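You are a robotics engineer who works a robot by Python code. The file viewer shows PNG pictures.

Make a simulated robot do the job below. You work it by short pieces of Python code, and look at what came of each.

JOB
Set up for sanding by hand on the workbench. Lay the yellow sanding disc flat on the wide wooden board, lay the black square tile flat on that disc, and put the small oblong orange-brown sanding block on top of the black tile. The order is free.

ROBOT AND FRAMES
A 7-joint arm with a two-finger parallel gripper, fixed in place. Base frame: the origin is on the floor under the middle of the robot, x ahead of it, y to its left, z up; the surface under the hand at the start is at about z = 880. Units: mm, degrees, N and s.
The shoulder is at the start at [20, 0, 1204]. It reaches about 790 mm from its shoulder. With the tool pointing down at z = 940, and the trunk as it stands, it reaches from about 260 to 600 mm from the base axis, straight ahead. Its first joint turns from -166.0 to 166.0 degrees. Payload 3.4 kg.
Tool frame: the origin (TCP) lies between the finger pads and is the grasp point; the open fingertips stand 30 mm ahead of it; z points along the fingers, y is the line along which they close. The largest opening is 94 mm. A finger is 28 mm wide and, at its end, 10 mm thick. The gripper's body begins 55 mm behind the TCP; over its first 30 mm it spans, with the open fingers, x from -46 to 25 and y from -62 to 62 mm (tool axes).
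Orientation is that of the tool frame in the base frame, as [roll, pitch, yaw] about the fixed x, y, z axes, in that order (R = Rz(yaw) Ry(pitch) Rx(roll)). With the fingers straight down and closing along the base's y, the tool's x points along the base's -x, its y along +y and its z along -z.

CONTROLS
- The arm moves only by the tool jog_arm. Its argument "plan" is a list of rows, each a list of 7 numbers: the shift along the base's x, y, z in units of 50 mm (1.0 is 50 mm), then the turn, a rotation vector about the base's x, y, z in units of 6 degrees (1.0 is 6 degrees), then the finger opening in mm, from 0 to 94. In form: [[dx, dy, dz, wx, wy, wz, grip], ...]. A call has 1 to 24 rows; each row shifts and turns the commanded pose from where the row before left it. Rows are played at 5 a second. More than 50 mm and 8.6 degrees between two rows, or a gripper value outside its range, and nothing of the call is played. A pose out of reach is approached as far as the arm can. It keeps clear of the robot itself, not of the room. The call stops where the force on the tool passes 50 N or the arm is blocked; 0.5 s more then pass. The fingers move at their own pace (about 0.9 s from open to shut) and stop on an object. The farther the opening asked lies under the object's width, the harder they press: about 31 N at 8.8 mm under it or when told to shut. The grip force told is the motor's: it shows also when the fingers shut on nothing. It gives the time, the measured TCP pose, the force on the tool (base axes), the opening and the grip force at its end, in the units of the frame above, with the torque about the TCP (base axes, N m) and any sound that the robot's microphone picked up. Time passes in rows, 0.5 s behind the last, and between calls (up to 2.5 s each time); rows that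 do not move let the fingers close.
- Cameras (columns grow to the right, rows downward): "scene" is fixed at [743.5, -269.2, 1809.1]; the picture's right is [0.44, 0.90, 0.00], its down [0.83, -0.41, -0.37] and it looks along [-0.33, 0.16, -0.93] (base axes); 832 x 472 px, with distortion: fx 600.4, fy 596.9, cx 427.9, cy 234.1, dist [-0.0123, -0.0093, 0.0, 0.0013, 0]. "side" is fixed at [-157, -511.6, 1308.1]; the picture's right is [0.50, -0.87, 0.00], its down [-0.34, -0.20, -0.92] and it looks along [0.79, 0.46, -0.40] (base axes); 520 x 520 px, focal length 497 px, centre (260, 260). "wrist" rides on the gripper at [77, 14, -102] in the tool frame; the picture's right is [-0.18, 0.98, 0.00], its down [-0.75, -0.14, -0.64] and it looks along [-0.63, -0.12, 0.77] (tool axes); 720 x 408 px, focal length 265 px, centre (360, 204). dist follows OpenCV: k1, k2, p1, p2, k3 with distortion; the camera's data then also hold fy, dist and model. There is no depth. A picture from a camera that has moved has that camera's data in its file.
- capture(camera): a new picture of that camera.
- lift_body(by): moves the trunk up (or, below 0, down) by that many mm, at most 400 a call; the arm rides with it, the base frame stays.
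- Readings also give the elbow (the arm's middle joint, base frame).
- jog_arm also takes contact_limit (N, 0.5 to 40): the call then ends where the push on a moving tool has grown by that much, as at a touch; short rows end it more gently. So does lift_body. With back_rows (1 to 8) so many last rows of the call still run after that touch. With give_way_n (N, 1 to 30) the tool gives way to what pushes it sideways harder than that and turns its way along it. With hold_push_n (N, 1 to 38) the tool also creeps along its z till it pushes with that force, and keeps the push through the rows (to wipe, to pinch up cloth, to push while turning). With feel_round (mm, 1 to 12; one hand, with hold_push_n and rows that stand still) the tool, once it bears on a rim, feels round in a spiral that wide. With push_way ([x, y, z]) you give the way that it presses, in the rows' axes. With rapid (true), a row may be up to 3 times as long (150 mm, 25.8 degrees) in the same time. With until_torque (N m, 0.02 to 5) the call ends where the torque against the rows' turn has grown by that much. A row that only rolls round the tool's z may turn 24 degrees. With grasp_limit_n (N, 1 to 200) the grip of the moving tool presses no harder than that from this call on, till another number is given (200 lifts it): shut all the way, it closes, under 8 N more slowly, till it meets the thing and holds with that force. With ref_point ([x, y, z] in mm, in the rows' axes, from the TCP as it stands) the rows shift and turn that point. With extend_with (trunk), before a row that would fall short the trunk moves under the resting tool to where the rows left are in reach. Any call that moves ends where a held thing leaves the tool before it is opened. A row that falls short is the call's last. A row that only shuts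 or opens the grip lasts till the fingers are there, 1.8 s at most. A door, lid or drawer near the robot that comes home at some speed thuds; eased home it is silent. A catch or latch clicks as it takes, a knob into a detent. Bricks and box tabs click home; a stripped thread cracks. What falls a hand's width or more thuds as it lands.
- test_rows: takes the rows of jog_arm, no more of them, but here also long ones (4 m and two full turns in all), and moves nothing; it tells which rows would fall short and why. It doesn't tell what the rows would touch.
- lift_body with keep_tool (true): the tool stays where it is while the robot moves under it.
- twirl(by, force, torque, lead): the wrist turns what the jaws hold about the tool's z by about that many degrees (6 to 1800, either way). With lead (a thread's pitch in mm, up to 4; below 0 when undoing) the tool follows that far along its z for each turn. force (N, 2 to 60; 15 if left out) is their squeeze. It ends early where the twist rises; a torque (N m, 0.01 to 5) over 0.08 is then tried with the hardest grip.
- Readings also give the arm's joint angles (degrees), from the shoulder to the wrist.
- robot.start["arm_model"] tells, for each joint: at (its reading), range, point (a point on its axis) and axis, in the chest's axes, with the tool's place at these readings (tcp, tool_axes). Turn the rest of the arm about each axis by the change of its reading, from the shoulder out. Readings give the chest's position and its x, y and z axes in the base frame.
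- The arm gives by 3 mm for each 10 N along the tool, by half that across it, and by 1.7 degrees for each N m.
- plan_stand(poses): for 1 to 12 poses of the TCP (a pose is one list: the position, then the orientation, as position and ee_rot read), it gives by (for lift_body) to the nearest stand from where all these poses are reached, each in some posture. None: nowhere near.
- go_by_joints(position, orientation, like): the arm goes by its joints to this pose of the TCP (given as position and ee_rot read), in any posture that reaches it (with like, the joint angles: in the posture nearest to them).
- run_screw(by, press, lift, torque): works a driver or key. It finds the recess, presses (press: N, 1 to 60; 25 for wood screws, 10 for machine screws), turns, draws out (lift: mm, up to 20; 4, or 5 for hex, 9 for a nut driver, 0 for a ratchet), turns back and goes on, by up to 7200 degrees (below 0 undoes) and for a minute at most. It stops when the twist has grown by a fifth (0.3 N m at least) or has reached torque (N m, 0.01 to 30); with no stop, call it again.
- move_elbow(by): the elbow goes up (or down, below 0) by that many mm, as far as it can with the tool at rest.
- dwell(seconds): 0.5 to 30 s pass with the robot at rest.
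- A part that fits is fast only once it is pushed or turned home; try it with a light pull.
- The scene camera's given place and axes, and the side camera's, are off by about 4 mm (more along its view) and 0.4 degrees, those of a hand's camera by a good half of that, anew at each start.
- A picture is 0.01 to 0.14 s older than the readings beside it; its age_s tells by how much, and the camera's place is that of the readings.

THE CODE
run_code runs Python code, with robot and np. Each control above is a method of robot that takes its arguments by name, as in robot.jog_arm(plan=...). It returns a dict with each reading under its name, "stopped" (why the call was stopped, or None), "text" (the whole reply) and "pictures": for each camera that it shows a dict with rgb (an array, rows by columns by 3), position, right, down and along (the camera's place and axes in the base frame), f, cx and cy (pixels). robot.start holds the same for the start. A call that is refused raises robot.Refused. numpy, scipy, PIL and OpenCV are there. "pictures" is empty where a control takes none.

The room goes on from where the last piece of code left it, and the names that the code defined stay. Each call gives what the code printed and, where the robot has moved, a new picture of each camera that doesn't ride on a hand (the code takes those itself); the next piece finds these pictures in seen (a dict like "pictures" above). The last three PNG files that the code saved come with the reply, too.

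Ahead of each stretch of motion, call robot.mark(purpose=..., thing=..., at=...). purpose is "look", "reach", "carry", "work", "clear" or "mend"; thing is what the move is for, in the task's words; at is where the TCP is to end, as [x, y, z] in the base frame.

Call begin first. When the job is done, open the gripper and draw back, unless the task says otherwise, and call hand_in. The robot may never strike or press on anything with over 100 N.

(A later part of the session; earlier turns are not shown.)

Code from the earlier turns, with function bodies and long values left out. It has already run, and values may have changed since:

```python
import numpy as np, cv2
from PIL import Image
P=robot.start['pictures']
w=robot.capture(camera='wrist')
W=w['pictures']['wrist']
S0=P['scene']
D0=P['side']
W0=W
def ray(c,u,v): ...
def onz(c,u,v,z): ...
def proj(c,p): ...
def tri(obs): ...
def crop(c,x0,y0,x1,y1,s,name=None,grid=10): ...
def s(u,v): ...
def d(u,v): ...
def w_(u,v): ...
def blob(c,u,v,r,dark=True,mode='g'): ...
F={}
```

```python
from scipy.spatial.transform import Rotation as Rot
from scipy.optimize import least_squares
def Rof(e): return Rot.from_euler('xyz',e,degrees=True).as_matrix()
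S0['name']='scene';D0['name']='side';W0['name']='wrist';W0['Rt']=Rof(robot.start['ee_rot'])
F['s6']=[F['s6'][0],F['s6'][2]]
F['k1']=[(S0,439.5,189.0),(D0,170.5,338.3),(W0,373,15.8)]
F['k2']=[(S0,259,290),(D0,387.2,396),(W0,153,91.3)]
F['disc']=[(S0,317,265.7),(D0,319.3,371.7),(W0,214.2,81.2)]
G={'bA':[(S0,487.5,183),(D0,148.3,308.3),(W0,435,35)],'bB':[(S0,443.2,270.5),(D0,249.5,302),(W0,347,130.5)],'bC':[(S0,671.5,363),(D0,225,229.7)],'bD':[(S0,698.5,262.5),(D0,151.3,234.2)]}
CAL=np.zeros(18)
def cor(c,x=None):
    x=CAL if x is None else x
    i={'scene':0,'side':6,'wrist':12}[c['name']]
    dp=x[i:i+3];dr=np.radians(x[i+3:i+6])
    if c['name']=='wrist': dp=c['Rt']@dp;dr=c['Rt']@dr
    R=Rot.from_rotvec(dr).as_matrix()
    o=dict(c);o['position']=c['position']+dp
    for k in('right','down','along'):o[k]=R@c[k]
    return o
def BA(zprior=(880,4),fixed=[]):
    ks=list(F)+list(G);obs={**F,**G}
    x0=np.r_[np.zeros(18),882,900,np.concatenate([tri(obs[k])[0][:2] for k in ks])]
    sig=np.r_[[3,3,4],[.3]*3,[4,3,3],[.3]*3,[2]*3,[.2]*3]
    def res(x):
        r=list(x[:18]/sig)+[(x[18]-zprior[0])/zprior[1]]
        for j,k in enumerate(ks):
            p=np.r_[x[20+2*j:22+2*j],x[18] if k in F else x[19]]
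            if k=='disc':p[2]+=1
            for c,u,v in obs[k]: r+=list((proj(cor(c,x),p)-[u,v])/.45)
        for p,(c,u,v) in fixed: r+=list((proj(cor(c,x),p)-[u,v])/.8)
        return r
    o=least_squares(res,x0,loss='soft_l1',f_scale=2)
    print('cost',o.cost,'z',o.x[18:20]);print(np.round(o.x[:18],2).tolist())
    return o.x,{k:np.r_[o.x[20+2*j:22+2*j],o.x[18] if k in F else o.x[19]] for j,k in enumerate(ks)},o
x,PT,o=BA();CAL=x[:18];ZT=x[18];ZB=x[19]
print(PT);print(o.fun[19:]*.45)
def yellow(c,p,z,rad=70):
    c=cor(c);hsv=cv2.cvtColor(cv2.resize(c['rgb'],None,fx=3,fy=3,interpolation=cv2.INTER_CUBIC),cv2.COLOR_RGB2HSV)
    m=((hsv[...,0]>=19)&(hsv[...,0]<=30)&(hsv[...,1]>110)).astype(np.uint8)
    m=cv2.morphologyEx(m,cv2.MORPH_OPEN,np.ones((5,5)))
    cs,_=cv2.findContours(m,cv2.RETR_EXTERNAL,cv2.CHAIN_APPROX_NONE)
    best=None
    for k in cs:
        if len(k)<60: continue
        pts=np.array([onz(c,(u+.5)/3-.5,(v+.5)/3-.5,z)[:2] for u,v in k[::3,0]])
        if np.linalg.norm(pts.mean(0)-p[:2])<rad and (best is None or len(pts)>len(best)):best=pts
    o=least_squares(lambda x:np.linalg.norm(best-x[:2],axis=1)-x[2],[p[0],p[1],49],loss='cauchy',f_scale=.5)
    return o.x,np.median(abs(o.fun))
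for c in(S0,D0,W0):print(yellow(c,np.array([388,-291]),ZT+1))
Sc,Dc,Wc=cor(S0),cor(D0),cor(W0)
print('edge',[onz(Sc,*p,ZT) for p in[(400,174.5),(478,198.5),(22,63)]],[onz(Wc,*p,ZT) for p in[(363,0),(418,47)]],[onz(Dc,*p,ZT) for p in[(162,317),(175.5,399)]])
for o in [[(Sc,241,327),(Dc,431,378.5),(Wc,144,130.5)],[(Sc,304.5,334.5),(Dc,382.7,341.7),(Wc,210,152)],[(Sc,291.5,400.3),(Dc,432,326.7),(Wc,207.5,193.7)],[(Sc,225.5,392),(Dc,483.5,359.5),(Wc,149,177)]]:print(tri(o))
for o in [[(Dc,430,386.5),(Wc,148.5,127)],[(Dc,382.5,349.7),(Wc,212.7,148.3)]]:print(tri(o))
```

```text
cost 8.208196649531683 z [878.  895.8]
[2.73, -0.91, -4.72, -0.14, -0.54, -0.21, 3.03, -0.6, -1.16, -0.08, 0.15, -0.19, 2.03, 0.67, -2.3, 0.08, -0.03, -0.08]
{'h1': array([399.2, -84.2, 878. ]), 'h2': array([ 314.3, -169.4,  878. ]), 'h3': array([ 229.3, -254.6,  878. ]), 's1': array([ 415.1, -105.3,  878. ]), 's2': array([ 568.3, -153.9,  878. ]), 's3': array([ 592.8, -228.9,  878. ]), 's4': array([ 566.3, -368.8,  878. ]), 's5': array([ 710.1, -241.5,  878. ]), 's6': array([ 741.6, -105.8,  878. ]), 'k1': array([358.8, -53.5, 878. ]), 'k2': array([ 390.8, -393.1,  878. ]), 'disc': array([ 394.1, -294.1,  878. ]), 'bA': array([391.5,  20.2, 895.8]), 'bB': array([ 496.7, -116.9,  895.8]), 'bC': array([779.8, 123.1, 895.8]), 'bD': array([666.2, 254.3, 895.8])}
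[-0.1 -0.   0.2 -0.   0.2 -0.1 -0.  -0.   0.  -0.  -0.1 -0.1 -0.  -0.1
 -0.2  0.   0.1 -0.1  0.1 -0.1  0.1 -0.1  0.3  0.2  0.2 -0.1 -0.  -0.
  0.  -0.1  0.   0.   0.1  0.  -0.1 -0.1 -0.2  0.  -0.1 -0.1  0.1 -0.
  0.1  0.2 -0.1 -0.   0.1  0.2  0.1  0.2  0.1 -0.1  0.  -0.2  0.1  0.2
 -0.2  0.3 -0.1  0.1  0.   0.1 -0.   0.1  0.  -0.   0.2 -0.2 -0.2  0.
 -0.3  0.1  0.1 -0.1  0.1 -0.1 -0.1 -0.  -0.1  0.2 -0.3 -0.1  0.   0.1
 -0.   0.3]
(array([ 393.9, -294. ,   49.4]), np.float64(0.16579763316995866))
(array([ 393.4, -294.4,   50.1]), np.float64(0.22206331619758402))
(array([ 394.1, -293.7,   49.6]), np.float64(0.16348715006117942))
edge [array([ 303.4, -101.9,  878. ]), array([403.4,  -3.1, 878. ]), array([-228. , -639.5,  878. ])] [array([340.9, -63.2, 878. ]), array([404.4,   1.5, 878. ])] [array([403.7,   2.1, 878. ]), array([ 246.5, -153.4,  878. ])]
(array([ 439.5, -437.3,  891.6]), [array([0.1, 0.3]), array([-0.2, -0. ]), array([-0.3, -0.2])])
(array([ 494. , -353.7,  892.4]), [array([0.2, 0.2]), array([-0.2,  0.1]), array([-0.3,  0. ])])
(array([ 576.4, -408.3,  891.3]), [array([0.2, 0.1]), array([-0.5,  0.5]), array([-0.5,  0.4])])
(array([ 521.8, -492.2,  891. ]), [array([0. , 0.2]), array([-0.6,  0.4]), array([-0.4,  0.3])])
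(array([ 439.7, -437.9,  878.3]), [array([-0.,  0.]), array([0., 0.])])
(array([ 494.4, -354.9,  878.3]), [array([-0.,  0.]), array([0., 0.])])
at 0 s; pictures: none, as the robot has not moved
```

```python
AM=robot.start['arm_model'];q0=np.array(AM['at']);RNG=np.array(AM['range']);PTS=np.array(AM['point']);AX=np.array(AM['axis']);AX/=np.linalg.norm(AX,axis=1)[:,None]
CH=np.array(robot.start['chest position']);CHR=np.array(robot.start['chest axes']).T
def fk(q,dz=0):
    R=np.eye(3);p=np.zeros(3);js=[]
    Rs=Rot.from_rotvec(AX*np.radians(np.array(q)-q0)[:,None]).as_matrix()
    for i in range(7):
        js.append(R@PTS[i]+p)
        p=p+R@(PTS[i]-Rs[i]@PTS[i]);R=R@Rs[i]
    o=CH+[0,0,dz]
    return CHR@(R@AM['tcp']+p)+o,CHR@R@np.array(AM['tool_axes']).T,np.array(js)@CHR.T+o
def ik(p,R,qi,dz=0,w=.02):
    def res(q):
        a,B,_=fk(q,dz);return np.r_[a-p,200*Rot.from_matrix(B@R.T).as_rotvec(),w*(q-qi)]
    o=least_squares(res,np.clip(qi,RNG[:,0]+1,RNG[:,1]-1),bounds=(RNG[:,0],RNG[:,1]),max_nfev=60)
    return o.x,np.linalg.norm(o.fun[:6])
N=np.array([1,-1,0])/2**.5;T=np.array([1,1,0])/2**.5;Z=np.array([0,0,1.])
def nt(n,t,z):return n*N+t*T+z*Z
def hd(a):return np.array([np.cos(np.radians(a)),np.sin(np.radians(a)),0])
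def Rside(h,up=1,tilt=0):
    z=hd(h)*np.cos(np.radians(tilt))-Z*np.sin(np.radians(tilt));y=up*(Z*np.cos(np.radians(tilt))+hd(h)*np.sin(np.radians(tilt)))
    return np.c_[np.cross(y,z),y,z]
def eul(R):return Rot.from_matrix(R).as_euler('xyz',degrees=True)
def row(p0,R0,p1,R1,g):return [float(v) for v in np.r_[(np.array(p1)-p0)/50,np.degrees(Rot.from_matrix(R1@R0.T).as_rotvec())/6,g]]
p0=np.array(robot.start['position']);R0=Rof(robot.start['ee_rot'])
for t in(70,180,420):
  for h in(-45,-60,-78,-95,-110):
    for up in (1,-1):
        p=nt(272,t,880)-30*hd(h);R=Rside(h,up)
        q,e=ik(p,R,q0)
        r=robot.test_rows(plan=[row(p0,R0,p+[0,0,80],R,40),row(p+[0,0,80],R,p,R,40)])
        print(t,h,up,q,round(e,1),'|',r['text'].replace('\n',' ')[:330])
```

```text
70 -45 1 [ -24.1  118.   -46.4  147.   -84.  -115.    99. ] 104.1 | would fall short: row 1, 2 (row 1: joint 4 at its end (1 is at the shoulder); short by 198.0 mm and 100.0 degrees; no clear posture reaches the last pose from here; with extend_with the robot looks for a place from which the rows are in reach)
70 -45 -1 [-75.7 118.   -0.1 129.7  54.5   9.4  71.8] 31.7 | would fall short: row 1, 2 (row 1: joint 4 at its end (1 is at the shoulder); short by 168.0 mm and 56.0 degrees; no clear posture reaches the last pose from here; with extend_with the robot looks for a place from which the rows are in reach)
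70 -60 1 [ -14.8  111.4  -41.   147.   -84.  -115.    91.8] 115.9 | would fall short: row 1, 2 (row 1: joint 4 at its end (1 is at the shoulder); short by 200.0 mm and 109.0 degrees; no clear posture reaches the last pose from here; it does with the tool turned by [0.0, 0.0, -30.0] degrees about the base axes; with extend_with the robot looks for a place from which the rows are in reach)
70 -60 -1 [-74.7 118.   -8.1 121.2  43.7  18.1  64. ] 0.0 | would fall short: row 1, 2 (row 1: joint 4 at its end (1 is at the shoulder); short by 144.0 mm and 47.0 degrees; no clear posture reaches the last pose from here; it does with the tool turned by [0.0, 0.0, -30.0] degrees about the base axes; with extend_with the robot looks for a place from which the rows are in reach)
70 -78 1 [  -2.1  103.3  -32.7  147.   -84.  -115.    82.2] 139.9 | would fall short: row 1, 2 (row 1: joint 4 at its end (1 is at the shoulder); short by 200.0 mm and 120.0 degrees; another posture of the arm reaches the last pose; with extend_with the robot looks for a place from which the rows are in reach)
70 -78 -1 [-63.8 110.6 -16.2 112.9  36.8  30.5  51.5] 0.0 | would fall short: row 1, 2 (row 1: the arm would meet the robot's body; short by 56.0 mm and 17.0 degrees; no clear posture reaches the last pose from here; it does with the tool turned by [0.0, 0.0, -15.0] degrees about the base axes; with extend_with the robot looks for a place from which the rows are in reach)
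70 -95 1 [ -67.5  114.3  -41.   103.7   -2.6   46.8 -124.8] 0.0 | every row is in reach
70 -95 -1 [-54.2 107.1 -22.5 102.6  32.2  45.1  42.8] 0.0 | every row is in reach
70 -110 1 [ -57.4  115.5  -53.4   92.3  -24.2   59.7 -116.6] 0.0 | every row is in reach
70 -110 -1 [-46.2 106.5 -28.4  92.1  27.   59.4  38.4] 0.0 | every row is in reach
180 -45 1 [ -29.8  104.7  -39.9  147.   -84.  -115.    85.1] 108.6 | would fall short: row 1, 2 (row 1: joint 4 at its end (1 is at the shoulder); short by 164.0 mm and 97.0 degrees; no clear posture reaches the last pose from here; it does with the tool turned by [0.0, 0.0, -30.0] degrees about the base axes; with extend_with the robot looks for a place from which the rows are in reach)
180 -45 -1 [-80.8 116.1 -14.2 115.8  48.9  16.1  53.8] 0.0 | would fall short: row 1, 2 (row 1: joint 4 at its end (1 is at the shoulder); short by 91.0 mm and 36.0 degrees; no clear posture reaches the last pose from here; it does with the tool turned by [0.0, 0.0, -30.0] degrees about the base axes; with extend_with the robot looks for a place from which the rows are in reach)
180 -60 1 [ -19.8   98.3  -32.5  147.   -84.  -115.    77.3] 134.2 | would fall short: row 1, 2 (row 1: joint 4 at its end (1 is at the shoulder); short by 166.0 mm and 105.0 degrees; the last pose is in reach with the trunk moved by -200.0 mm; with extend_with the robot looks for a place from which the rows are in reach)
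180 -60 -1 [-74.1 110.4 -19.6 107.1  42.9  29.   42.7] 0.0 | would fall short: row 1, 2 (row 1: the arm would meet the robot's body; short by 34.0 mm and 13.0 degrees; the last pose is in reach with the trunk moved by -200.0 mm; with extend_with the robot looks for a place from which the rows are in reach)
180 -78 1 [  -8.5   93.5  -24.3  147.   -84.  -115.    71.5] 170.6 | would fall short: row 1, 2 (row 1: joint 4 at its end (1 is at the shoulder); short by 167.0 mm and 115.0 degrees; another posture of the arm reaches the last pose; with extend_with the robot looks for a place from which the rows are in reach)
180 -78 -1 [-67.  108.4 -27.6  94.   35.3  47.9  33.7] 0.0 | every row is in reach
180 -95 1 [ -64.9  118.   -65.6   77.5  -40.5   66.5 -108.2] 0.0 | every row is in reach
180 -95 -1 [-59.5 109.7 -37.4  79.9  24.2  67.6  32.1] 0.0 | every row is in reach
180 -110 1 [-30.7 111.2 -45.4  43.5 -72.1 105.  -61.7] 0.0 | every row is in reach
180 -110 -1 [-49.4 111.  -44.   65.8  12.8  85.   36.8] 0.0 | every row is in reach
420 -45 1 [  -5.6  118.    55.7   65.3  -21.2 -115.    23.8] 46.0 | would fall short: row 1, 2 (row 1: joint 5, 7 at its end (1 is at the shoulder); short by 74.0 mm and 36.0 degrees; the last pose is in reach with the trunk moved by -50.0 mm; with extend_with the robot looks for a place from which the rows are in reach)
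420 -45 -1 [-71.9 118.  -48.5  62.8  38.8  46.5  12.6] 0.1 | would fall short: row 2 (row 2: the arm would meet the robot's body; short by 14.0 mm and 0.0 degrees; the last pose is in reach with the trunk moved by -50.0 mm; with extend_with the robot looks for a place from which the rows are in reach)
420 -60 1 [ -10.8  118.    67.1   52.4  -24.8 -115.    13.2] 71.5 | would fall short: row 2 (row 2: the arm would meet the robot's body; short by 73.0 mm and 0.0 degrees; the last pose is in reach with the trunk moved by -50.0 mm; with extend_with the robot looks for a place from which the rows are in reach)
420 -60 -1 [-64.8 118.  -69.3  47.   -0.5  71.8  34.7] 11.9 | would fall short: row 2 (row 2: the arm would meet the robot's body; short by 60.0 mm and 0.0 degrees; the last pose is in reach with the trunk moved by -50.0 mm; with extend_with the robot looks for a place from which the rows are in reach)
420 -78 1 [-54.3 118.  -60.5  29.   44.1  86.1 172. ] 51.4 | would fall short: row 1, 2 (row 1: joint 2, 7 at its end (1 is at the shoulder); short by 8.0 mm and 4.0 degrees; the last pose is in reach with the trunk moved by -100.0 mm; with extend_with the robot looks for a place from which the rows are in reach)
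420 -78 -1 [-46.8 118.  -70.6  15.8  -4.2  98.   37.6] 32.4 | would fall short: row 1, 2 (row 1: the arm is stretched; short by 5.0 mm and 1.0 degrees; the last pose is in reach with the trunk moved by -100.0 mm; with extend_with the robot looks for a place from which the rows are in reach)
420 -95 1 [ -43.   115.3  -64.6   13.8   -0.1  104.6 -144.6] 70.8 | would fall short: row 1, 2 (row 1: joint 6 at its end (1 is at the shoulder); short by 187.0 mm and 102.0 degrees; no clear posture reaches the last pose from here; with extend_with the robot looks for a place from which the rows are in reach)
420 -95 -1 [-43.  115.3 -64.6  13.8  -0.1 104.6  35.3] 70.8 | would fall short: row 1, 2 (row 1: the arm is stretched; short by 48.0 mm and 13.0 degrees; no clear posture reaches the last pose from here; with extend_with the robot looks for a place from which the rows are in reach)
420 -110 1 [ -39.6  112.   -57.4   13.8   -0.1  109.5 -141.2] 102.8 | would fall short: row 1, 2 (row 1: joint 6 at its end (1 is at the shoulder); short by 191.0 mm and 98.0 degrees; no clear posture reaches the last pose from here; with extend_with the robot looks for a place from which the rows are in reach)
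420 -110 -1 [-39.6 112.  -57.4  13.8  -0.  109.5  38.7] 102.8 | would fall short: row 1, 2 (row 1: joint 6 at its end (1 is at the shoulder); short by 79.0 mm and 23.0 degrees; no clear posture reaches the last pose from here; with extend_with the robot looks for a place from which the rows are in reach)
at 0 s; pictures: scene, side
```

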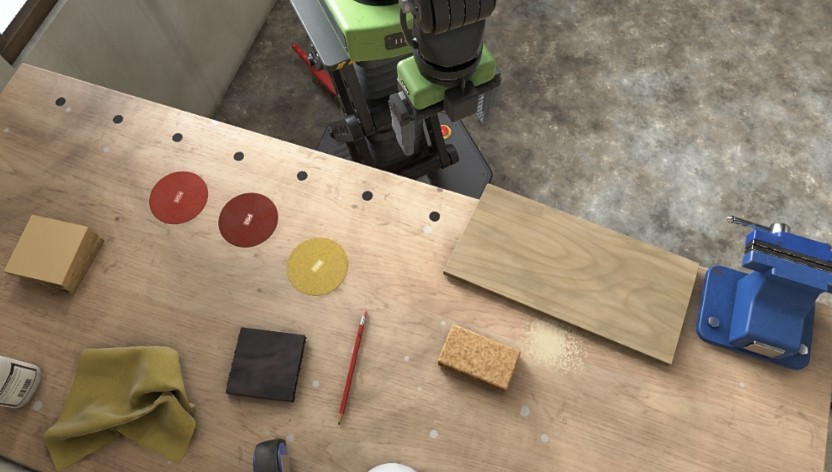

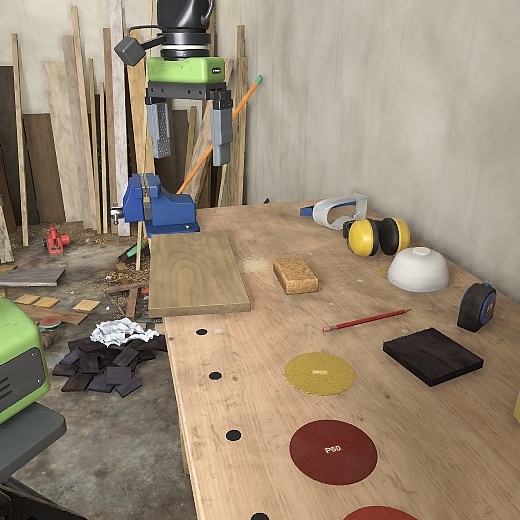

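```python
BA_=PT['bA'];BT=(PT['bD']-PT['bA']);BT/=np.linalg.norm(BT);BN=np.array([BT[1],-BT[0],0]);print(BT*100,BN*100)
blk=[tri(o)[0] for o in [[(Sc,453,324),(Dc,286,280),(Wc,342.5,180)],[(Sc,437.5,361),(Dc,318,277.5),(Wc,322.5,200)],[(Sc,506,388),(Dc,302.5,256),(Wc,367.5,226)],[(Sc,520.5,351),(Dc,273,258.5),(Wc,387,208)]]]
print(blk,np.mean(blk,0))
def Rtop(h,tilt=0):
    z=-Z*np.cos(np.radians(tilt))+hd(h)*np.sin(np.radians(tilt));y=hd(h+90)
    return np.c_[np.cross(y,z),y,z]
def test(ws,dz=0,p=None,R=None):
    p=p0 if p is None else p;R=R0 if R is None else R;rows=[]
    for a,B in ws:
        a=a+[0,0,dz];rows.append(row(p,R,a,B,30));p,R=a,B
    return robot.test_rows(plan=rows)['text'].replace('(1 is at the shoulder)','')[:130]
for dz in (80,150,220):
    print('dz',dz)
    for t in (70,100):
      for h in(-70,-78,-90):
        p=nt(270,t,885)-30*hd(h);R=Rside(h,-1)
        print(' pick',t,h,ik(p,R,np.array([-60,100,-30,100,30,45,40.]),-dz)[0],test([(nt(240,200,950),Rside(-85,-1)),(p,R)],dz))
    for t in (350,390,430):
      for h in(-5,-25,-50,-65,-80,-95):
        p=nt(265,t,903)-30*hd(h);R=Rside(h,-1)
        print(' place',t,h,ik(p,R,np.array([-60,100,-30,80,30,45,40.]),-dz)[0],test([(nt(240,200,950),Rside(-85,-1)),(p,R)],dz))
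```

```text
pick 100 -78 [-68.5  97.5 -24.7 126.6  31.   27.9  46.5] would fall short: row 2 (row 2: the arm would meet the robot's body; short by 30.0 mm and 2.0 degrees; no clear posture reaches th
 pick 100 -90 [-62.1  95.  -28.7 118.2  29.   39.6  39.5] every row is in reach
 place 350 -5 [-80.1 118.  -30.7 134.3  71.8 -22.7  69.8] would fall short: row 2 (row 2: the arm would meet the robot's body; short by 94.0 mm and 54.0 degrees; no clear posture reaches t
 place 350 -25 [-85.  103.4 -35.4 122.9  46.1  -3.   38.7] would fall short: row 2 (row 2: the arm would meet the robot's body; short by 56.0 mm and 23.0 degrees; the last pose is in reach 
 place 350 -50 [-79.8  97.9 -41.6 100.7  37.   31.2  18.6] every row is in reach
 place 350 -65 [-75.  101.1 -49.7  84.1  31.   54.   12.3] every row is in reach
 place 350 -80 [-66.9 105.7 -61.3  65.2  18.1  78.2  14.5] every row is in reach
 place 350 -95 [-51.  107.5 -67.3  37.8   3.3 104.5  25.1] every row is in reach
 place 390 -5 [-84.7 116.8 -40.7 127.   55.7 -23.2  56.6] would fall short: row 2 (row 2: the arm would meet the robot's body; short by 103.0 mm and 47.0 degrees; the last pose is in reach
 place 390 -25 [-83.4 102.  -39.8 114.5  43.4   0.4  30.1] every row is in reach
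 place 390 -50 [-78.4 100.4 -47.3  89.9  34.6  37.7  13.1] every row is in reach
 place 390 -65 [-72.4 105.2 -58.2  71.1  25.3  63.1  10.5] every row is in reach
 place 390 -80 [-59.7 108.4 -69.6  46.    8.3  90.4  18.9] every row is in reach
 place 390 -95 [-42.6 108.9 -70.4  15.8  -0.  115.   27. ] would fall short: row 2 (row 2: joint 6 at its end ; short by 20.0 mm and 1.0 degrees; the last pose is in reach with the trunk mo
 place 430 -5 [-82.2 112.4 -44.5 119.2  51.4 -22.   44.8] would fall short: row 2 (row 2: the arm would meet the robot's body; short by 90.0 mm and 34.0 degrees; another posture of the arm
 place 430 -25 [-81.7 101.9 -44.2 105.4  40.4   4.8  22.7] every row is in reach
 place 430 -50 [-75.9 103.8 -54.2  77.7  31.   45.6   9.3] every row is in reach
 place 430 -65 [-66.9 108.8 -68.   54.8  16.5  74.   12.4] every row is in reach
 place 430 -80 [-45.7 110.3 -76.   13.9  -0.  107.4  24.6] would fall short: row 2 (row 2: the arm is stretched; short by 12.0 mm and 0.0 degrees; the last pose is in reach with the trunk m
 place 430 -95 [-43.2 107.7 -71.1  13.8  -0.  112.7  25.7] would fall short: row 2 (row 2: joint 6 at its end ; short by 54.0 mm and 2.0 degrees; no clear posture reaches the last pose from
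dz 150
 pick 70 -70 [-91.4 107.2 -45.1 147.    1.5   8.7  47.2] would fall short: row 2 (row 2: the arm would meet the robot's body; short by 64.0 mm and 7.0 degrees; no clear posture reaches th
 pick 70 -78 [-69.2  90.1 -27.7 143.4  30.1  17.5  48.2] would fall short: row 2 (row 2: the arm would meet the robot's body; short by 52.0 mm and 2.0 degrees; no clear posture reaches th
 pick 70 -90 [-63.1  86.2 -32.2 134.6  28.6  29.9  39.1] would fall short: row 2 (row 2: the arm would meet the robot's body; short by 21.0 mm and 1.0 degrees; the last pose is in reach w
 pick 100 -70 [-73.9  90.6 -26.6 144.   32.7  14.8  49. ] would fall short: row 2 (row 2: the arm would meet the robot's body; short by 41.0 mm and 6.0 degrees; no clear posture reaches th
 pick 100 -78 [-70.   87.4 -29.7 138.1  31.5  23.3  42.1] would fall short: row 2 (row 2: the arm would meet the robot's body; short by 27.0 mm and 2.0 degrees; the last pose is in reach w
 pick 100 -90 [-64.3  85.  -33.8 128.9  29.9  36.   34. ] every row is in reach
 place 350 -5 [-84.1 118.  -43.7 147.   63.5 -35.6  76.6] would fall short: row 2 (row 2: the arm would meet the robot's body; short by 62.0 mm and 36.0 degrees; the last pose is in reach 
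 place 350 -25 [-84.3  92.6 -39.4 133.5  47.  -10.4  35. ] would fall short: row 2 (row 2: the arm would meet the robot's body; short by 28.0 mm and 12.0 degrees; the last pose is in reach 
 place 350 -50 [-81.2  87.6 -44.9 110.   38.   26.3  13.1] every row is in reach
 place 350 -65 [-77.1  91.7 -52.4  93.5  33.1  49.2   5.9] every row is in reach
 place 350 -80 [-70.4  98.  -64.3  75.7  21.3  73.2   5.8] every row is in reach
 place 350 -95 [-58.  100.3 -72.   54.4   5.   97.   15.7] every row is in reach
 place 390 -5 [-83.  109.4 -47.3 138.4  56.2 -34.4  57.9] would fall short: row 2 (row 2: the arm would meet the robot's body; short by 65.0 mm and 30.0 degrees; the last pose is in reach 
 place 390 -25 [-83.2  90.9 -43.1 124.5  44.   -6.4  25.4] every row is in reach
 place 390 -50 [-80.   90.4 -49.8  99.3  35.6  32.6   7.6] every row is in reach
 place 390 -65 [-75.   96.2 -59.7  81.1  28.2  57.7   3.1] every row is in reach
 place 390 -80 [-65.2 101.2 -72.2  59.8  11.8  83.7   9.2] every row is in reach
 place 390 -95 [-45.1 102.6 -75.3  23.   -0.1 115.   19.3] every row is in reach
 place 430 -5 [-80.7 102.1 -48.7 129.7  52.1 -31.9  42.5] would fall short: row 2 (row 2: the arm would meet the robot's body; short by 57.0 mm and 21.0 degrees; another posture of the arm
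 place 430 -25 [-82.1  90.8 -47.  115.   40.5  -1.7  17.5] every row is in reach
 place 430 -50 [-77.9  94.  -55.5  87.5  32.4  40.    3.3] every row is in reach
 place 430 -65 [-70.9 100.5 -68.4  66.6  20.6  67.6   3.5] every row is in reach
 place 430 -80 [-54.2 102.8 -78.1  33.8   1.4  99.1  16. ] every row is in reach
 place 430 -95 [-44.  102.2 -76.3  16.6  -0.1 115.   18.3] would fall short: row 2 (row 2: joint 6 at its end ; short by 31.0 mm and 3.0 degrees; no clear posture reaches the last pose from
dz 220
 pick 70 -70 [-88.5 102.7 -60.4 147.    0.2  15.2  32. ] would fall short: row 2 (row 2: joint 4 at its end ; short by 62.0 mm and 7.0 degrees; the last pose is in reach with the trunk mo
 pick 70 -78 [-85.2  98.4 -63.  147.    0.4  17.3  28.1] would fall short: row 2 (row 2: joint 4 at its end ; short by 40.0 mm and 2.0 degrees; the last pose is in reach with the trunk mo
 pick 70 -90 [-65.4  75.5 -38.8 142.8  31.9  27.8  30.5] every row is in reach
 pick 100 -70 [-90.5  99.7 -63.4 147.    0.4  14.8  28.1] would fall short: row 2 (row 2: joint 4 at its end ; short by 34.0 mm and 5.0 degrees; the last pose is in reach with the trunk mo
 pick 100 -78 [-71.6  76.1 -35.9 146.7  34.6  20.6  34.2] every row is in reach
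 pick 100 -90 [-67.1  74.9 -40.5 136.6  33.1  34.1  25.3] every row is in reach
 place 350 -5 [-91.4 118.  -73.3 147.   18.9 -45.8  44.2] would fall short: row 2 (row 2: joint 4 at its end ; short by 53.0 mm and 30.0 degrees; the last pose is in reach with the trunk m
 place 350 -25 [-83.6  79.6 -43.9 140.8  48.8 -16.1  26.9] every row is in reach
 place 350 -50 [-83.   77.9 -50.1 115.9  39.1  23.3   5.3] every row is in reach
 place 350 -65 [-79.2  83.7 -57.6  99.2  34.3  46.4  -1.9] every row is in reach
 place 350 -80 [-72.8  91.8 -70.1  81.8  22.7  70.5  -2.9] every row is in reach
 place 350 -95 [-61.5  95.  -79.3  62.3   4.4  93.8   7.3] every row is in reach
 place 390 -5 [-81.   99.8 -56.4 146.3  54.5 -46.3  52.6] every row is in reach
 place 390 -25 [-83.3  78.4 -47.3 131.   44.8 -11.4  16.9] every row is in reach
 place 390 -50 [-81.8  81.3 -54.5 105.1  36.3  29.6   0.2] every row is in reach
 place 390 -65 [-77.   88.6 -64.2  87.   29.5  54.6  -4.6] every row is in reach
 place 390 -80 [-68.   95.3 -77.6  67.1  13.   80.4   0.5] every row is in reach
 place 390 -95 [-51.2  95.2 -80.3  37.3  -3.3 108.7  14.1] every row is in reach
 place 430 -5 [-78.9  88.5 -52.8 136.8  52.  -40.6  33.8] every row is in reach
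 place 430 -25 [-82.8  79.2 -51.  121.1  40.4  -6.1   9.2] every row is in reach
 place 430 -50 [-79.7  85.3 -59.5  93.4  32.9  36.7  -3.7] every row is in reach
 place 430 -65 [-73.1  93.3 -72.   73.2  22.2  64.1  -4.4] every row is in reach
 place 430 -80 [-59.5  96.5 -82.6  46.3   2.6  92.9   7.2] every row is in reach
 place 430 -95 [-45.5  96.4 -82.3  20.8  -0.1 115.   10.1] would fall short: row 2 (row 2: joint 6 at its end ; short by 21.0 mm and 3.0 degrees; no clear posture reaches the last pose from
at 0 s; pictures: scene, side
```

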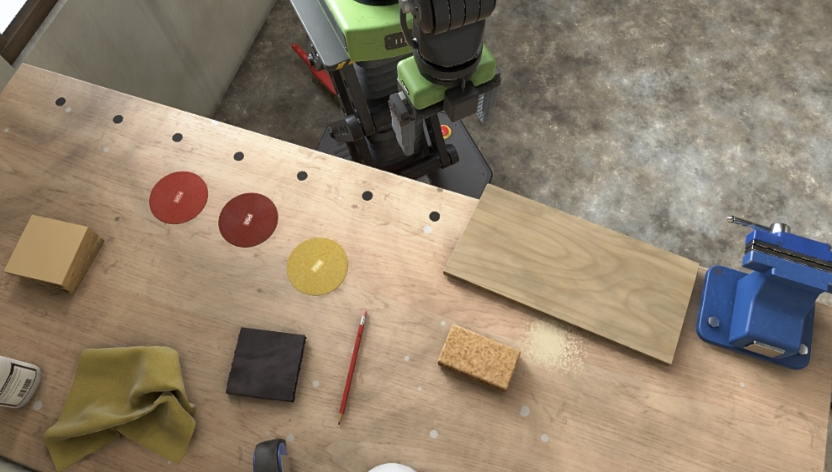

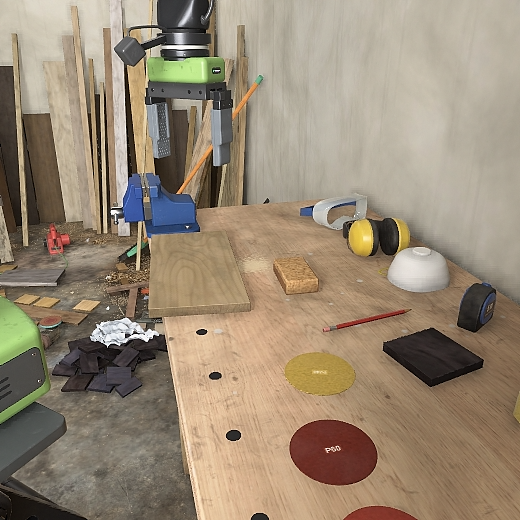

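```python
print(blk,np.mean(blk,0),BT*100)
BC=np.mean(blk,0);a=blk[3]+blk[2]-blk[1]-blk[0];BH=np.degrees(np.arctan2(a[1],a[0]));print(BH,np.linalg.norm(a)/2,np.linalg.norm(blk[1]+blk[2]-blk[0]-blk[3])/2)
def tipedge(p,R):return np.array(p)-R@[14,0,30]
ws=[(nt(496,71,910),Rtop(-45)),(nt(316,190,910),Rtop(-45)),(nt(330,185,950),Rtop(-45)),
(tipedge([508,-423,892],Rtop(-33,25)),Rtop(-33,25)),(tipedge(nt(316,70,892),Rtop(-40,25)),Rtop(-40,25)),
(nt(260,150,980),Rside(-70,-1,45)),(nt(220,230,880),Rside(-80,-1))]
pl=p0.copy()
for i in range(1,len(ws)+1):print(i,test(ws[:i],220))
q=q0
for p,R in ws:
    q,e=ik(p,R,q,-220);print(q,round(e,1),fk(q,-220)[2][3])
for tl in (0,15,25,32):
    for off in (0,15):
        print(tl,off,test([(np.r_[BC[:2],890]-off*hd(BH)-30*Rtop(BH,tl)[:,2],Rtop(BH,tl))],220))
crop(D0,110,0,260,180,6,'a.png');crop(W0,400,110,560,260,6,'b.png')
```

```text
[array([ 582.1, -143.6,  907.2]), array([ 621.1, -190.3,  906.7]), array([ 701.9, -119. ,  906.5]), array([662.9, -72.9, 905. ])] [ 642.  -131.4  906.4] [76.1 64.9  0. ]
41.313954572245684 107.59018228237278 60.6265045478024
1 every row is in reach
2 every row is in reach
3 every row is in reach
4 every row is in reach
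5 every row is in reach
6 every row is in reach
7 every row is in reach
[ 34.6  42.4 -10.7  74.4 -15.9  62.7  16.7] 0.0 [ 215.5 -143.  1198.8]
[ 13.5  20.4  -1.8 115.   -0.9  44.6  30.5] 0.0 [ 160.   -35.  1273.7]
[ 14.7  18.   -2.7 108.4  -1.4  53.6  28.9] 0.0 [ 146.9  -35.2 1279.7]
[43.2 62.7 -0.4 32.9 -9.2 59.5 -1.3] 0.1 [ 239.6 -206.9 1101.4]
[ 36.3   2.5   5.5 143.4   4.1   9.4   7.6] 0.0 [  60.5  -26.1 1304.2]
[ -2.4   7.1  30.3 141.6  56.8  28.9 -18. ] 0.0 [  88.2   20.  1299.8]
[-51.8  67.9  -1.5 117.4  84.   40.9   7. ] 0.0 [ 212.9  243.7 1073.3]
0 0 would fall short: row 1 (row 1: the arm is stretched; short by 73.0 mm and 12.0 degrees; no clear posture reaches the last pose fr
0 15 would fall short: row 1 (row 1: the arm is stretched; short by 65.0 mm and 11.0 degrees; no clear posture reaches the last pose fr
15 0 would fall short: row 1 (row 1: the arm is stretched; short by 37.0 mm and 7.0 degrees; no clear posture reaches the last pose fro
15 15 would fall short: row 1 (row 1: the arm is stretched; short by 28.0 mm and 5.0 degrees; no clear posture reaches the last pose fro
25 0 would fall short: row 1 (row 1: the arm is stretched; short by 11.0 mm and 2.0 degrees; no clear posture reaches the last pose fro
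25 15 every row is in reach
32 0 every row is in reach
32 15 every row is in reach
at 0 s; pictures: scene, side, a.png, b.png
```

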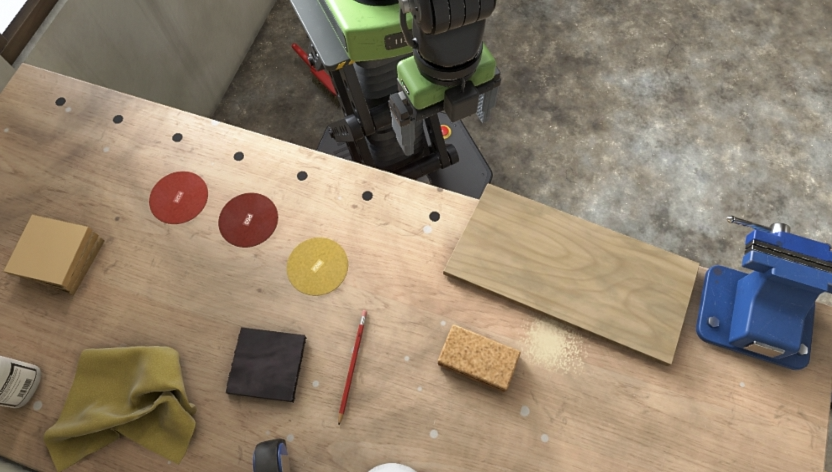

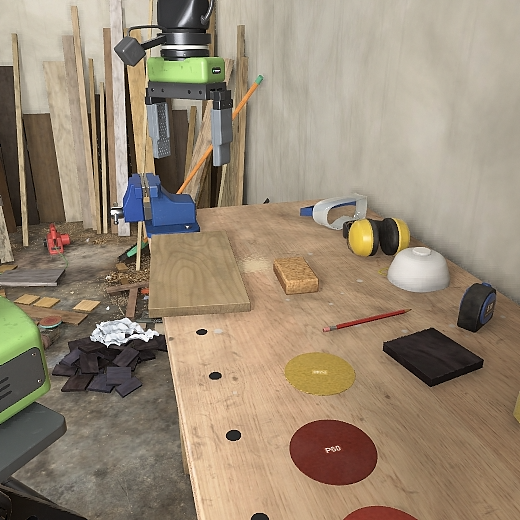

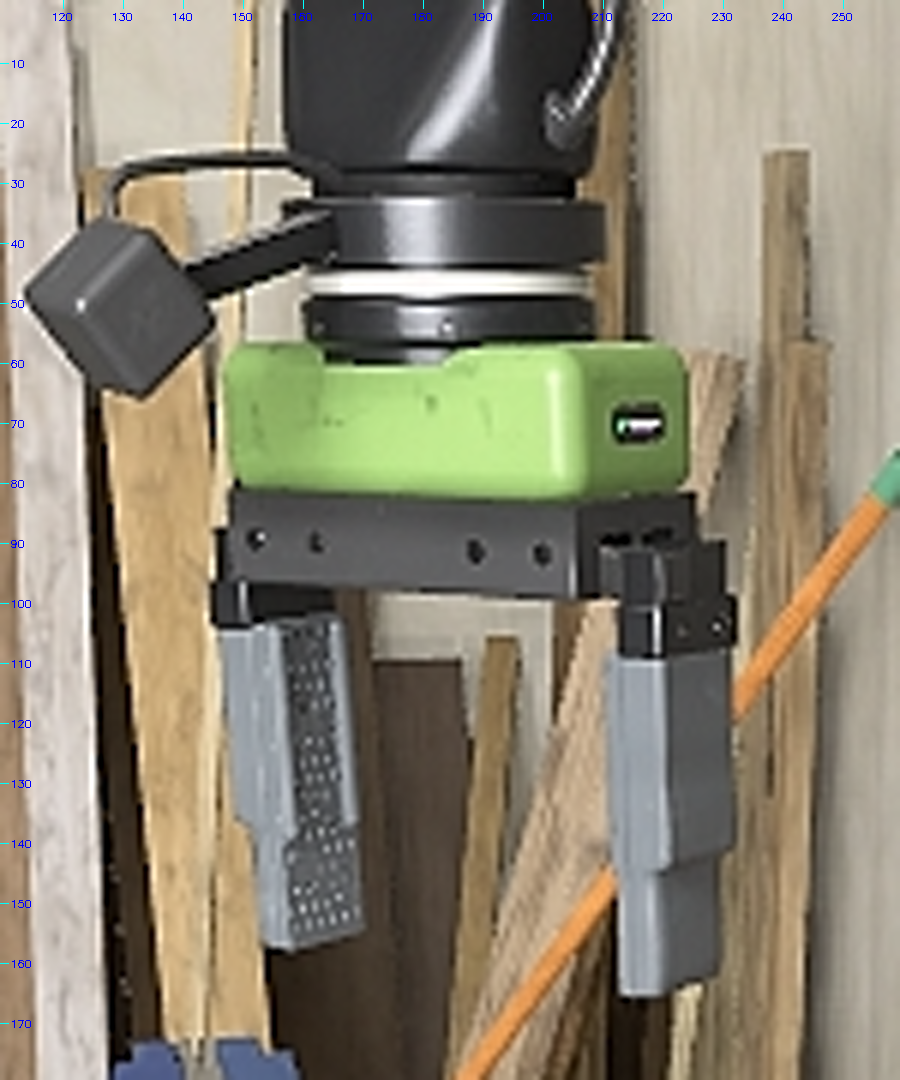

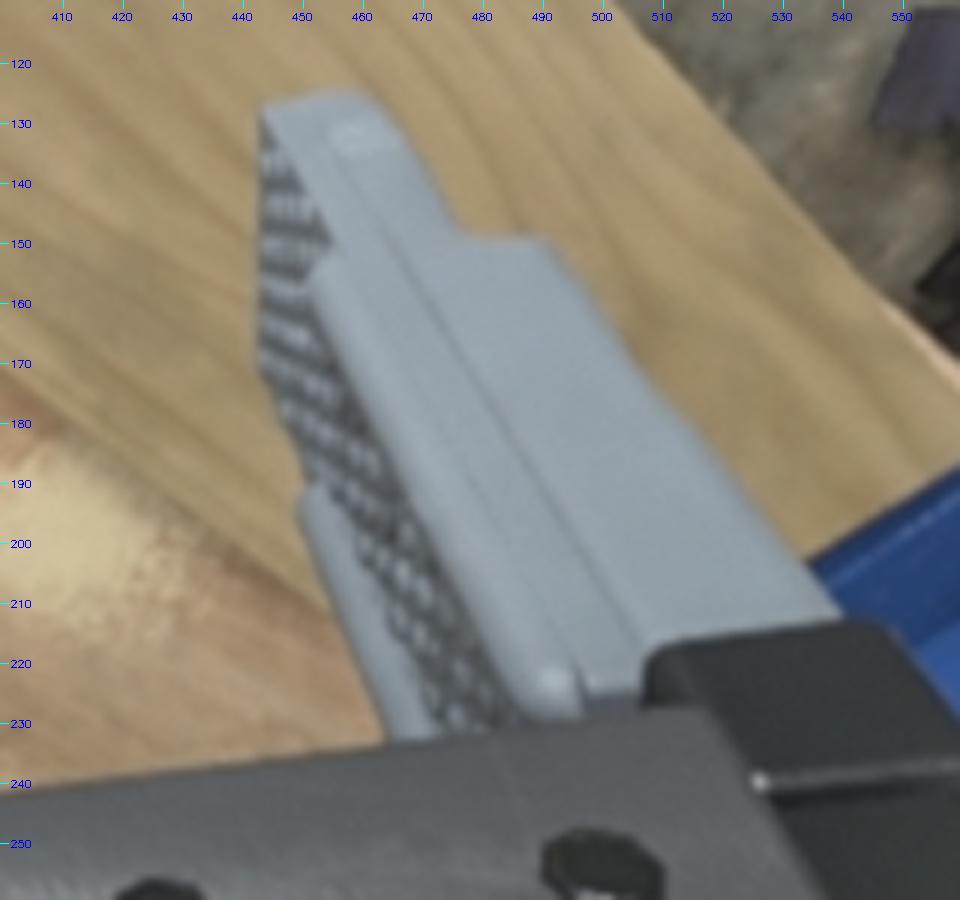

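```python
from scipy.spatial.transform import Slerp
from scipy.ndimage import gaussian_filter1d
ST=robot.start;GR=94.
def upd(r):
    global ST;ST=r
    print('t',r['time'],'p',r['position'],'e',r['ee_rot'],'F',r['ft_force'],'M',r['moment'],'w',r['width'],r['grip_force'],'q',r['joint angles'],'ch',r['chest position'][2],'STOP' if r['stopped'] else '',r['stopped'] or '')
    for l in r['text'].split('\n'):
        if l.split(':')[0] not in ('time','position','ee_rot','ft_force','moment','width','grip_force','joint angles','elbow','trunk travel left (down, up)','chest position','chest axes'):print('   >',l)
    return r
def cur():return np.array(ST['position'],float),Rof(ST['ee_rot'])
def path(ws,v=40,wv=7.5,ease=True,blend=.5,start=None):
    p,R=start or cur();ps=[p]+[np.array(w[0],float) for w in ws];Rs=[R]+[w[1] for w in ws];gs=[GR]+[w[2] for w in ws]
    L=[max(np.linalg.norm(ps[i+1]-ps[i])/v,np.degrees(Rot.from_matrix(Rs[i+1]@Rs[i].T).magnitude())/wv,1e-3) for i in range(len(ws))]
    s_=np.r_[0,np.cumsum(L)];tot=s_[-1]
    n=int(np.ceil(tot+(1.6 if ease else 0)));w=np.ones(n)
    if ease and n>=3:
        w[0]=w[-1]=.4
        if n>=5:w[1]=w[-2]=.8
    u=np.clip(np.r_[0,np.cumsum(w)]/w.sum()*tot,0,tot)
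    sl=Slerp(s_,Rot.from_matrix(Rs));ps=np.array(ps);out=[]
    for a in u:
        b=min(blend,a,tot-a);us=np.clip(a+np.linspace(-b,b,7),0,tot)
        out.append((np.array([np.interp(us,s_,ps[:,k]).mean() for k in range(3)]),sl(us).mean().as_matrix(),float(np.interp(a,s_,gs))))
    return [row(out[i][0],out[i][1],out[i+1][0],out[i+1][1],out[i+1][2]) for i in range(n)]
def go(ws,v=40,wv=7.5,ease=True,blend=.5,check=True,tail=0,**kw):
    global GR
    rows=path(ws,v,wv,ease,blend);rows+=[[0]*6+[rows[-1][6]]]*tail
    assert len(rows)<=24,len(rows)
    if check:
        t=robot.test_rows(plan=rows)['text']
        assert 'every row' in t,t
    GR=rows[-1][6]
    return upd(robot.jog_arm(plan=rows,**kw))
def cap(n):
    c=robot.capture(camera=n)['pictures'][n];c['name']=n;c['Rt']=cur()[1];return c
def mark(pu,th,at):robot.mark(purpose=pu,thing=th,at=[float(v) for v in at])
pd=nt(495,71,910)
mark('reach','yellow sanding disc',pd)
upd(robot.lift_body(by=-220))
go([(pd+[0,20,32],Rtop(-42),40),(pd+[0,0,12],Rtop(-45),40)])
W1=cap('wrist');crop(W1,0,0,720,408,2,'w.png',40)
```

```text
t 3.3 p [402.8, -80.0, 969.1] e [-179.9, 0.0, -180.0] F [0.1, -0.7, 0.0] M [-0.01, -0.01, 0.0] w 94.1 0.1 q [-1.8, 22.3, -22.5, 98.1, -16.9, 60.1, -4.5] ch 982.9  
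t 6.0 p [397.5, -298.3, 921.9] e [179.8, -0.1, 135.0] F [1.0, -0.8, 0.1] M [0.01, -0.02, 0.02] w 40.1 0.0 q [33.8, 41.1, -14.1, 74.2, -21.7, 64.0, 20.1] ch 982.4  
   > joints allow a turn about the tool's z of: [220.0, -230.0]
at 6 s; pictures: scene, side, w.png
```

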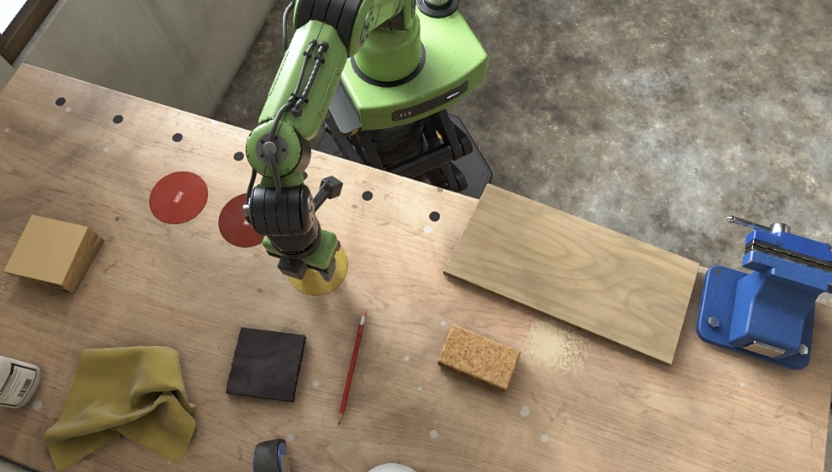

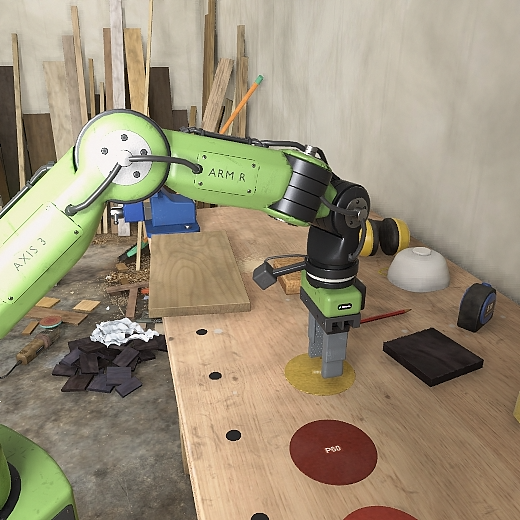

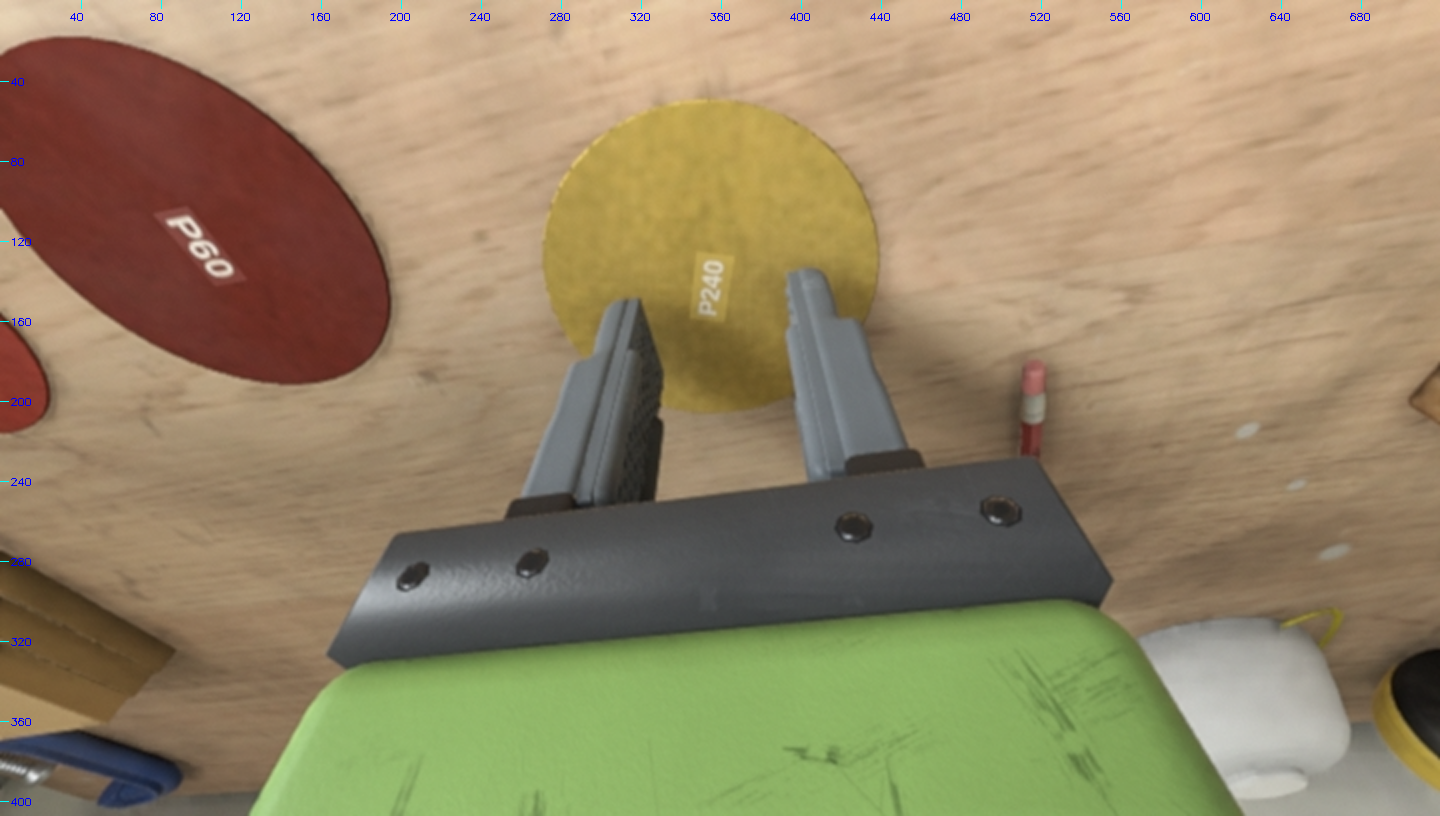

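```python
print(yellow(W1,np.array([394,-294]),ZT+1))
p,R=cur()
upd(robot.jog_arm(plan=[[0,0,-4/50,0,0,0,40]]*2+[[0,0,-2/50,0,0,0,40]]*6,contact_limit=3))
ZD=ST['position'][2]
W2=cap('wrist');print(yellow(W2,np.array([394,-294]),ZT+1))
pe=nt(313,190,ZD)
mark('work','yellow sanding disc',pe)
p,R=cur();dv=pe-p;dv[2]=0;dv/=np.linalg.norm(dv)
if ST['stopped']:
    upd(robot.jog_arm(plan=[list(dv*k/50)+[0,0,0,40] for k in (2,5,7,7)],hold_push_n=5))
W3=cap('wrist');print(yellow(W3,np.array([394,-294]),ZT+1));crop(W3,0,0,720,408,2,'w.png',40);
```

```text
(array([ 392.5, -295.3,   49.7]), np.float64(0.145426106882514))
t 7.5 p [397.2, -299.2, 910.8] e [179.9, -0.1, 135.0] F [-0.1, 0.0, 1.8] M [-0.03, 0.04, 0.0] w 40.1 0.4 q [33.4, 41.8, -14.6, 75.3, -21.4, 62.2, 19.6] ch 982.4 STOP stopped in row 5: the force on the tool changed by as much as was asked; the commanded pose now lies on the row's line, as far along as the tool got
   > joints allow a turn about the tool's z of: [220.0, -230.0]
   > stopped in row 5: the force on the tool changed by as much as was asked; the commanded pose now lies on the row's line, as far along as the tool got
(array([ 393.5, -295.9,   50.2]), np.float64(0.14846321384431604))
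t 8.7 p [394.2, -280.3, 910.4] e [179.9, 0.0, 135.0] F [1.1, -1.7, 5.3] M [-0.03, -0.02, 0.02] w 39.8 0.3 q [30.3, 39.0, -16.1, 81.1, -20.1, 59.4, 19.4] ch 982.4  
   > joints allow a turn about the tool's z of: [210.0, -230.0]
(array([ 389.1, -278.6,   49.5]), np.float64(0.16711889050306894))
at 9 s; pictures: scene, side, w.png
```

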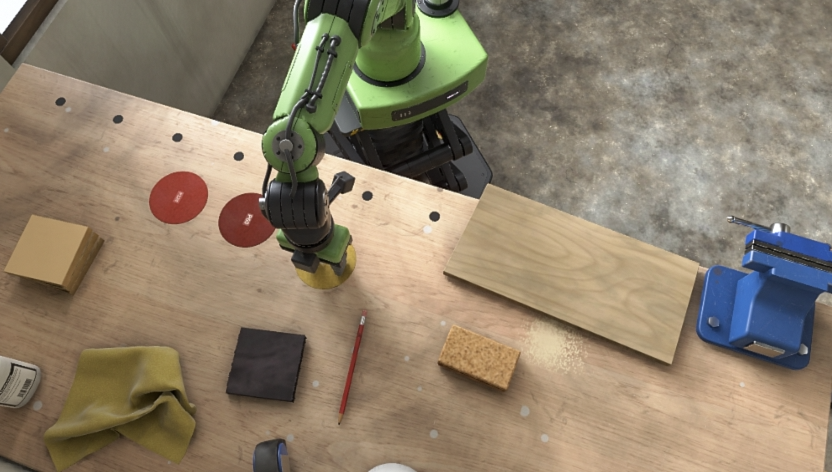

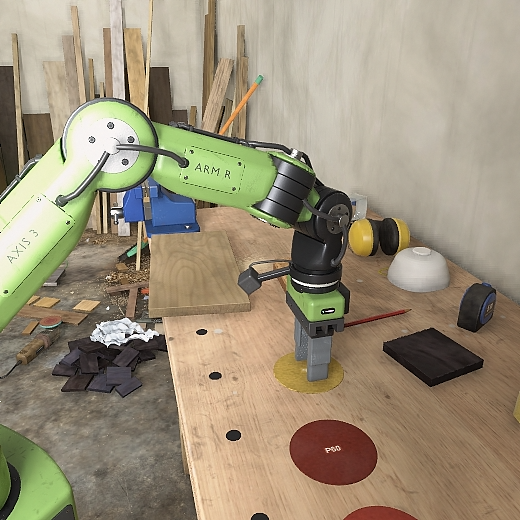

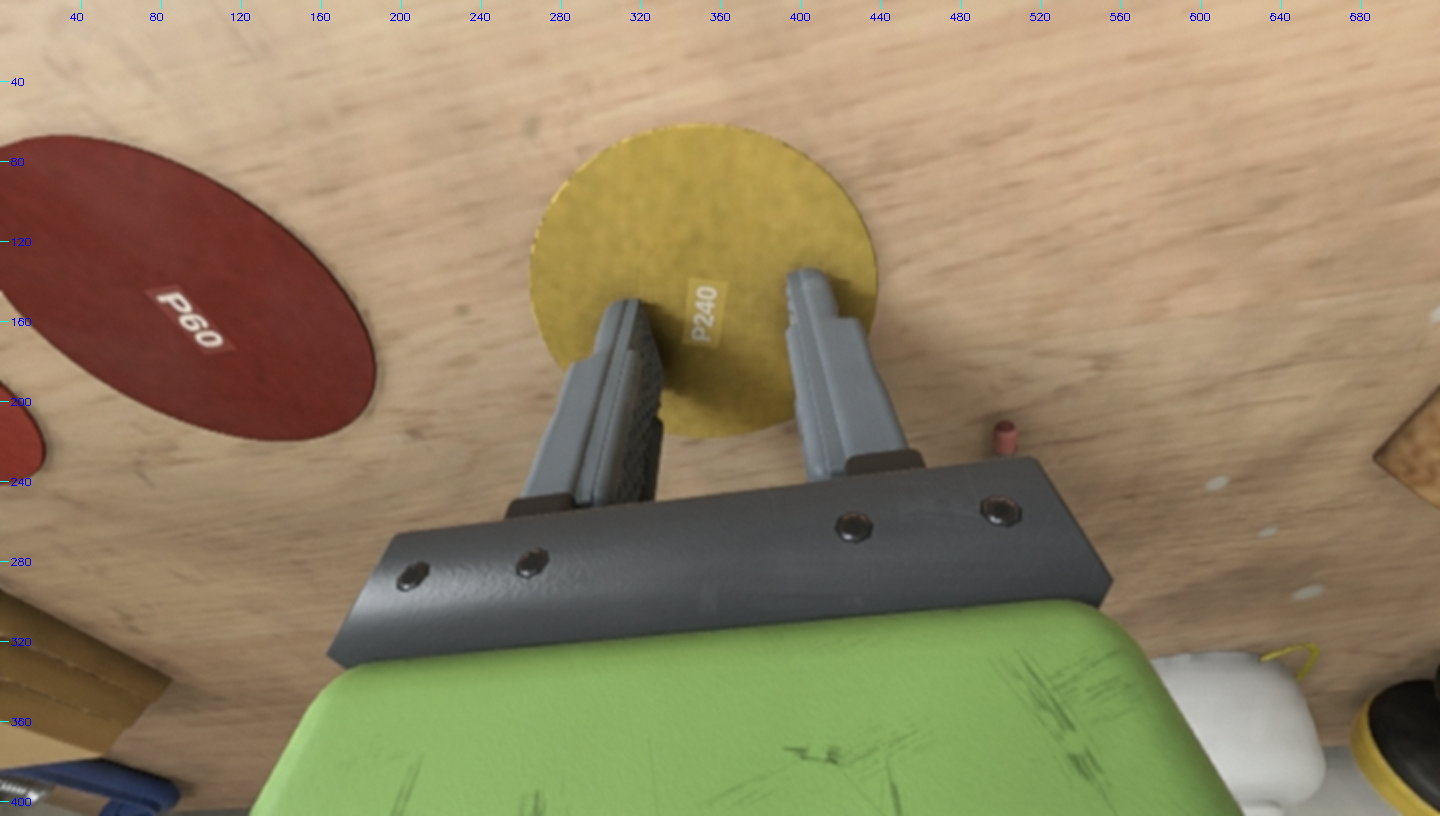

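```python
p,R=cur();pe=nt(311,201,p[2])
mark('work','yellow sanding disc',pe)
go([(pe,R,40)],v=16,hold_push_n=5)
W4=cap('wrist');print(yellow(W4,pe,ZT+1));crop(W4,0,0,720,408,2,'w.png',40);
print(cur()[0]@N,cur()[0]@T)
```

```text
t 12.2 p [361.5, -75.8, 911.7] e [-179.8, 0.0, 135.2] F [-0.2, -2.0, 3.9] M [-0.09, 0.03, -0.02] w 39.8 0.7 q [4.6, 20.3, -11.3, 114.9, -5.4, 45.2, 33.4] ch 983.3  
   > joints allow a turn about the tool's z of: [140.0, -210.0]
(array([ 367.9, -119.3,   42.1]), np.float64(1.5947675140541193))
309.2177954128772 202.02040738499662
at 12 s; pictures: scene, side, w.png
```

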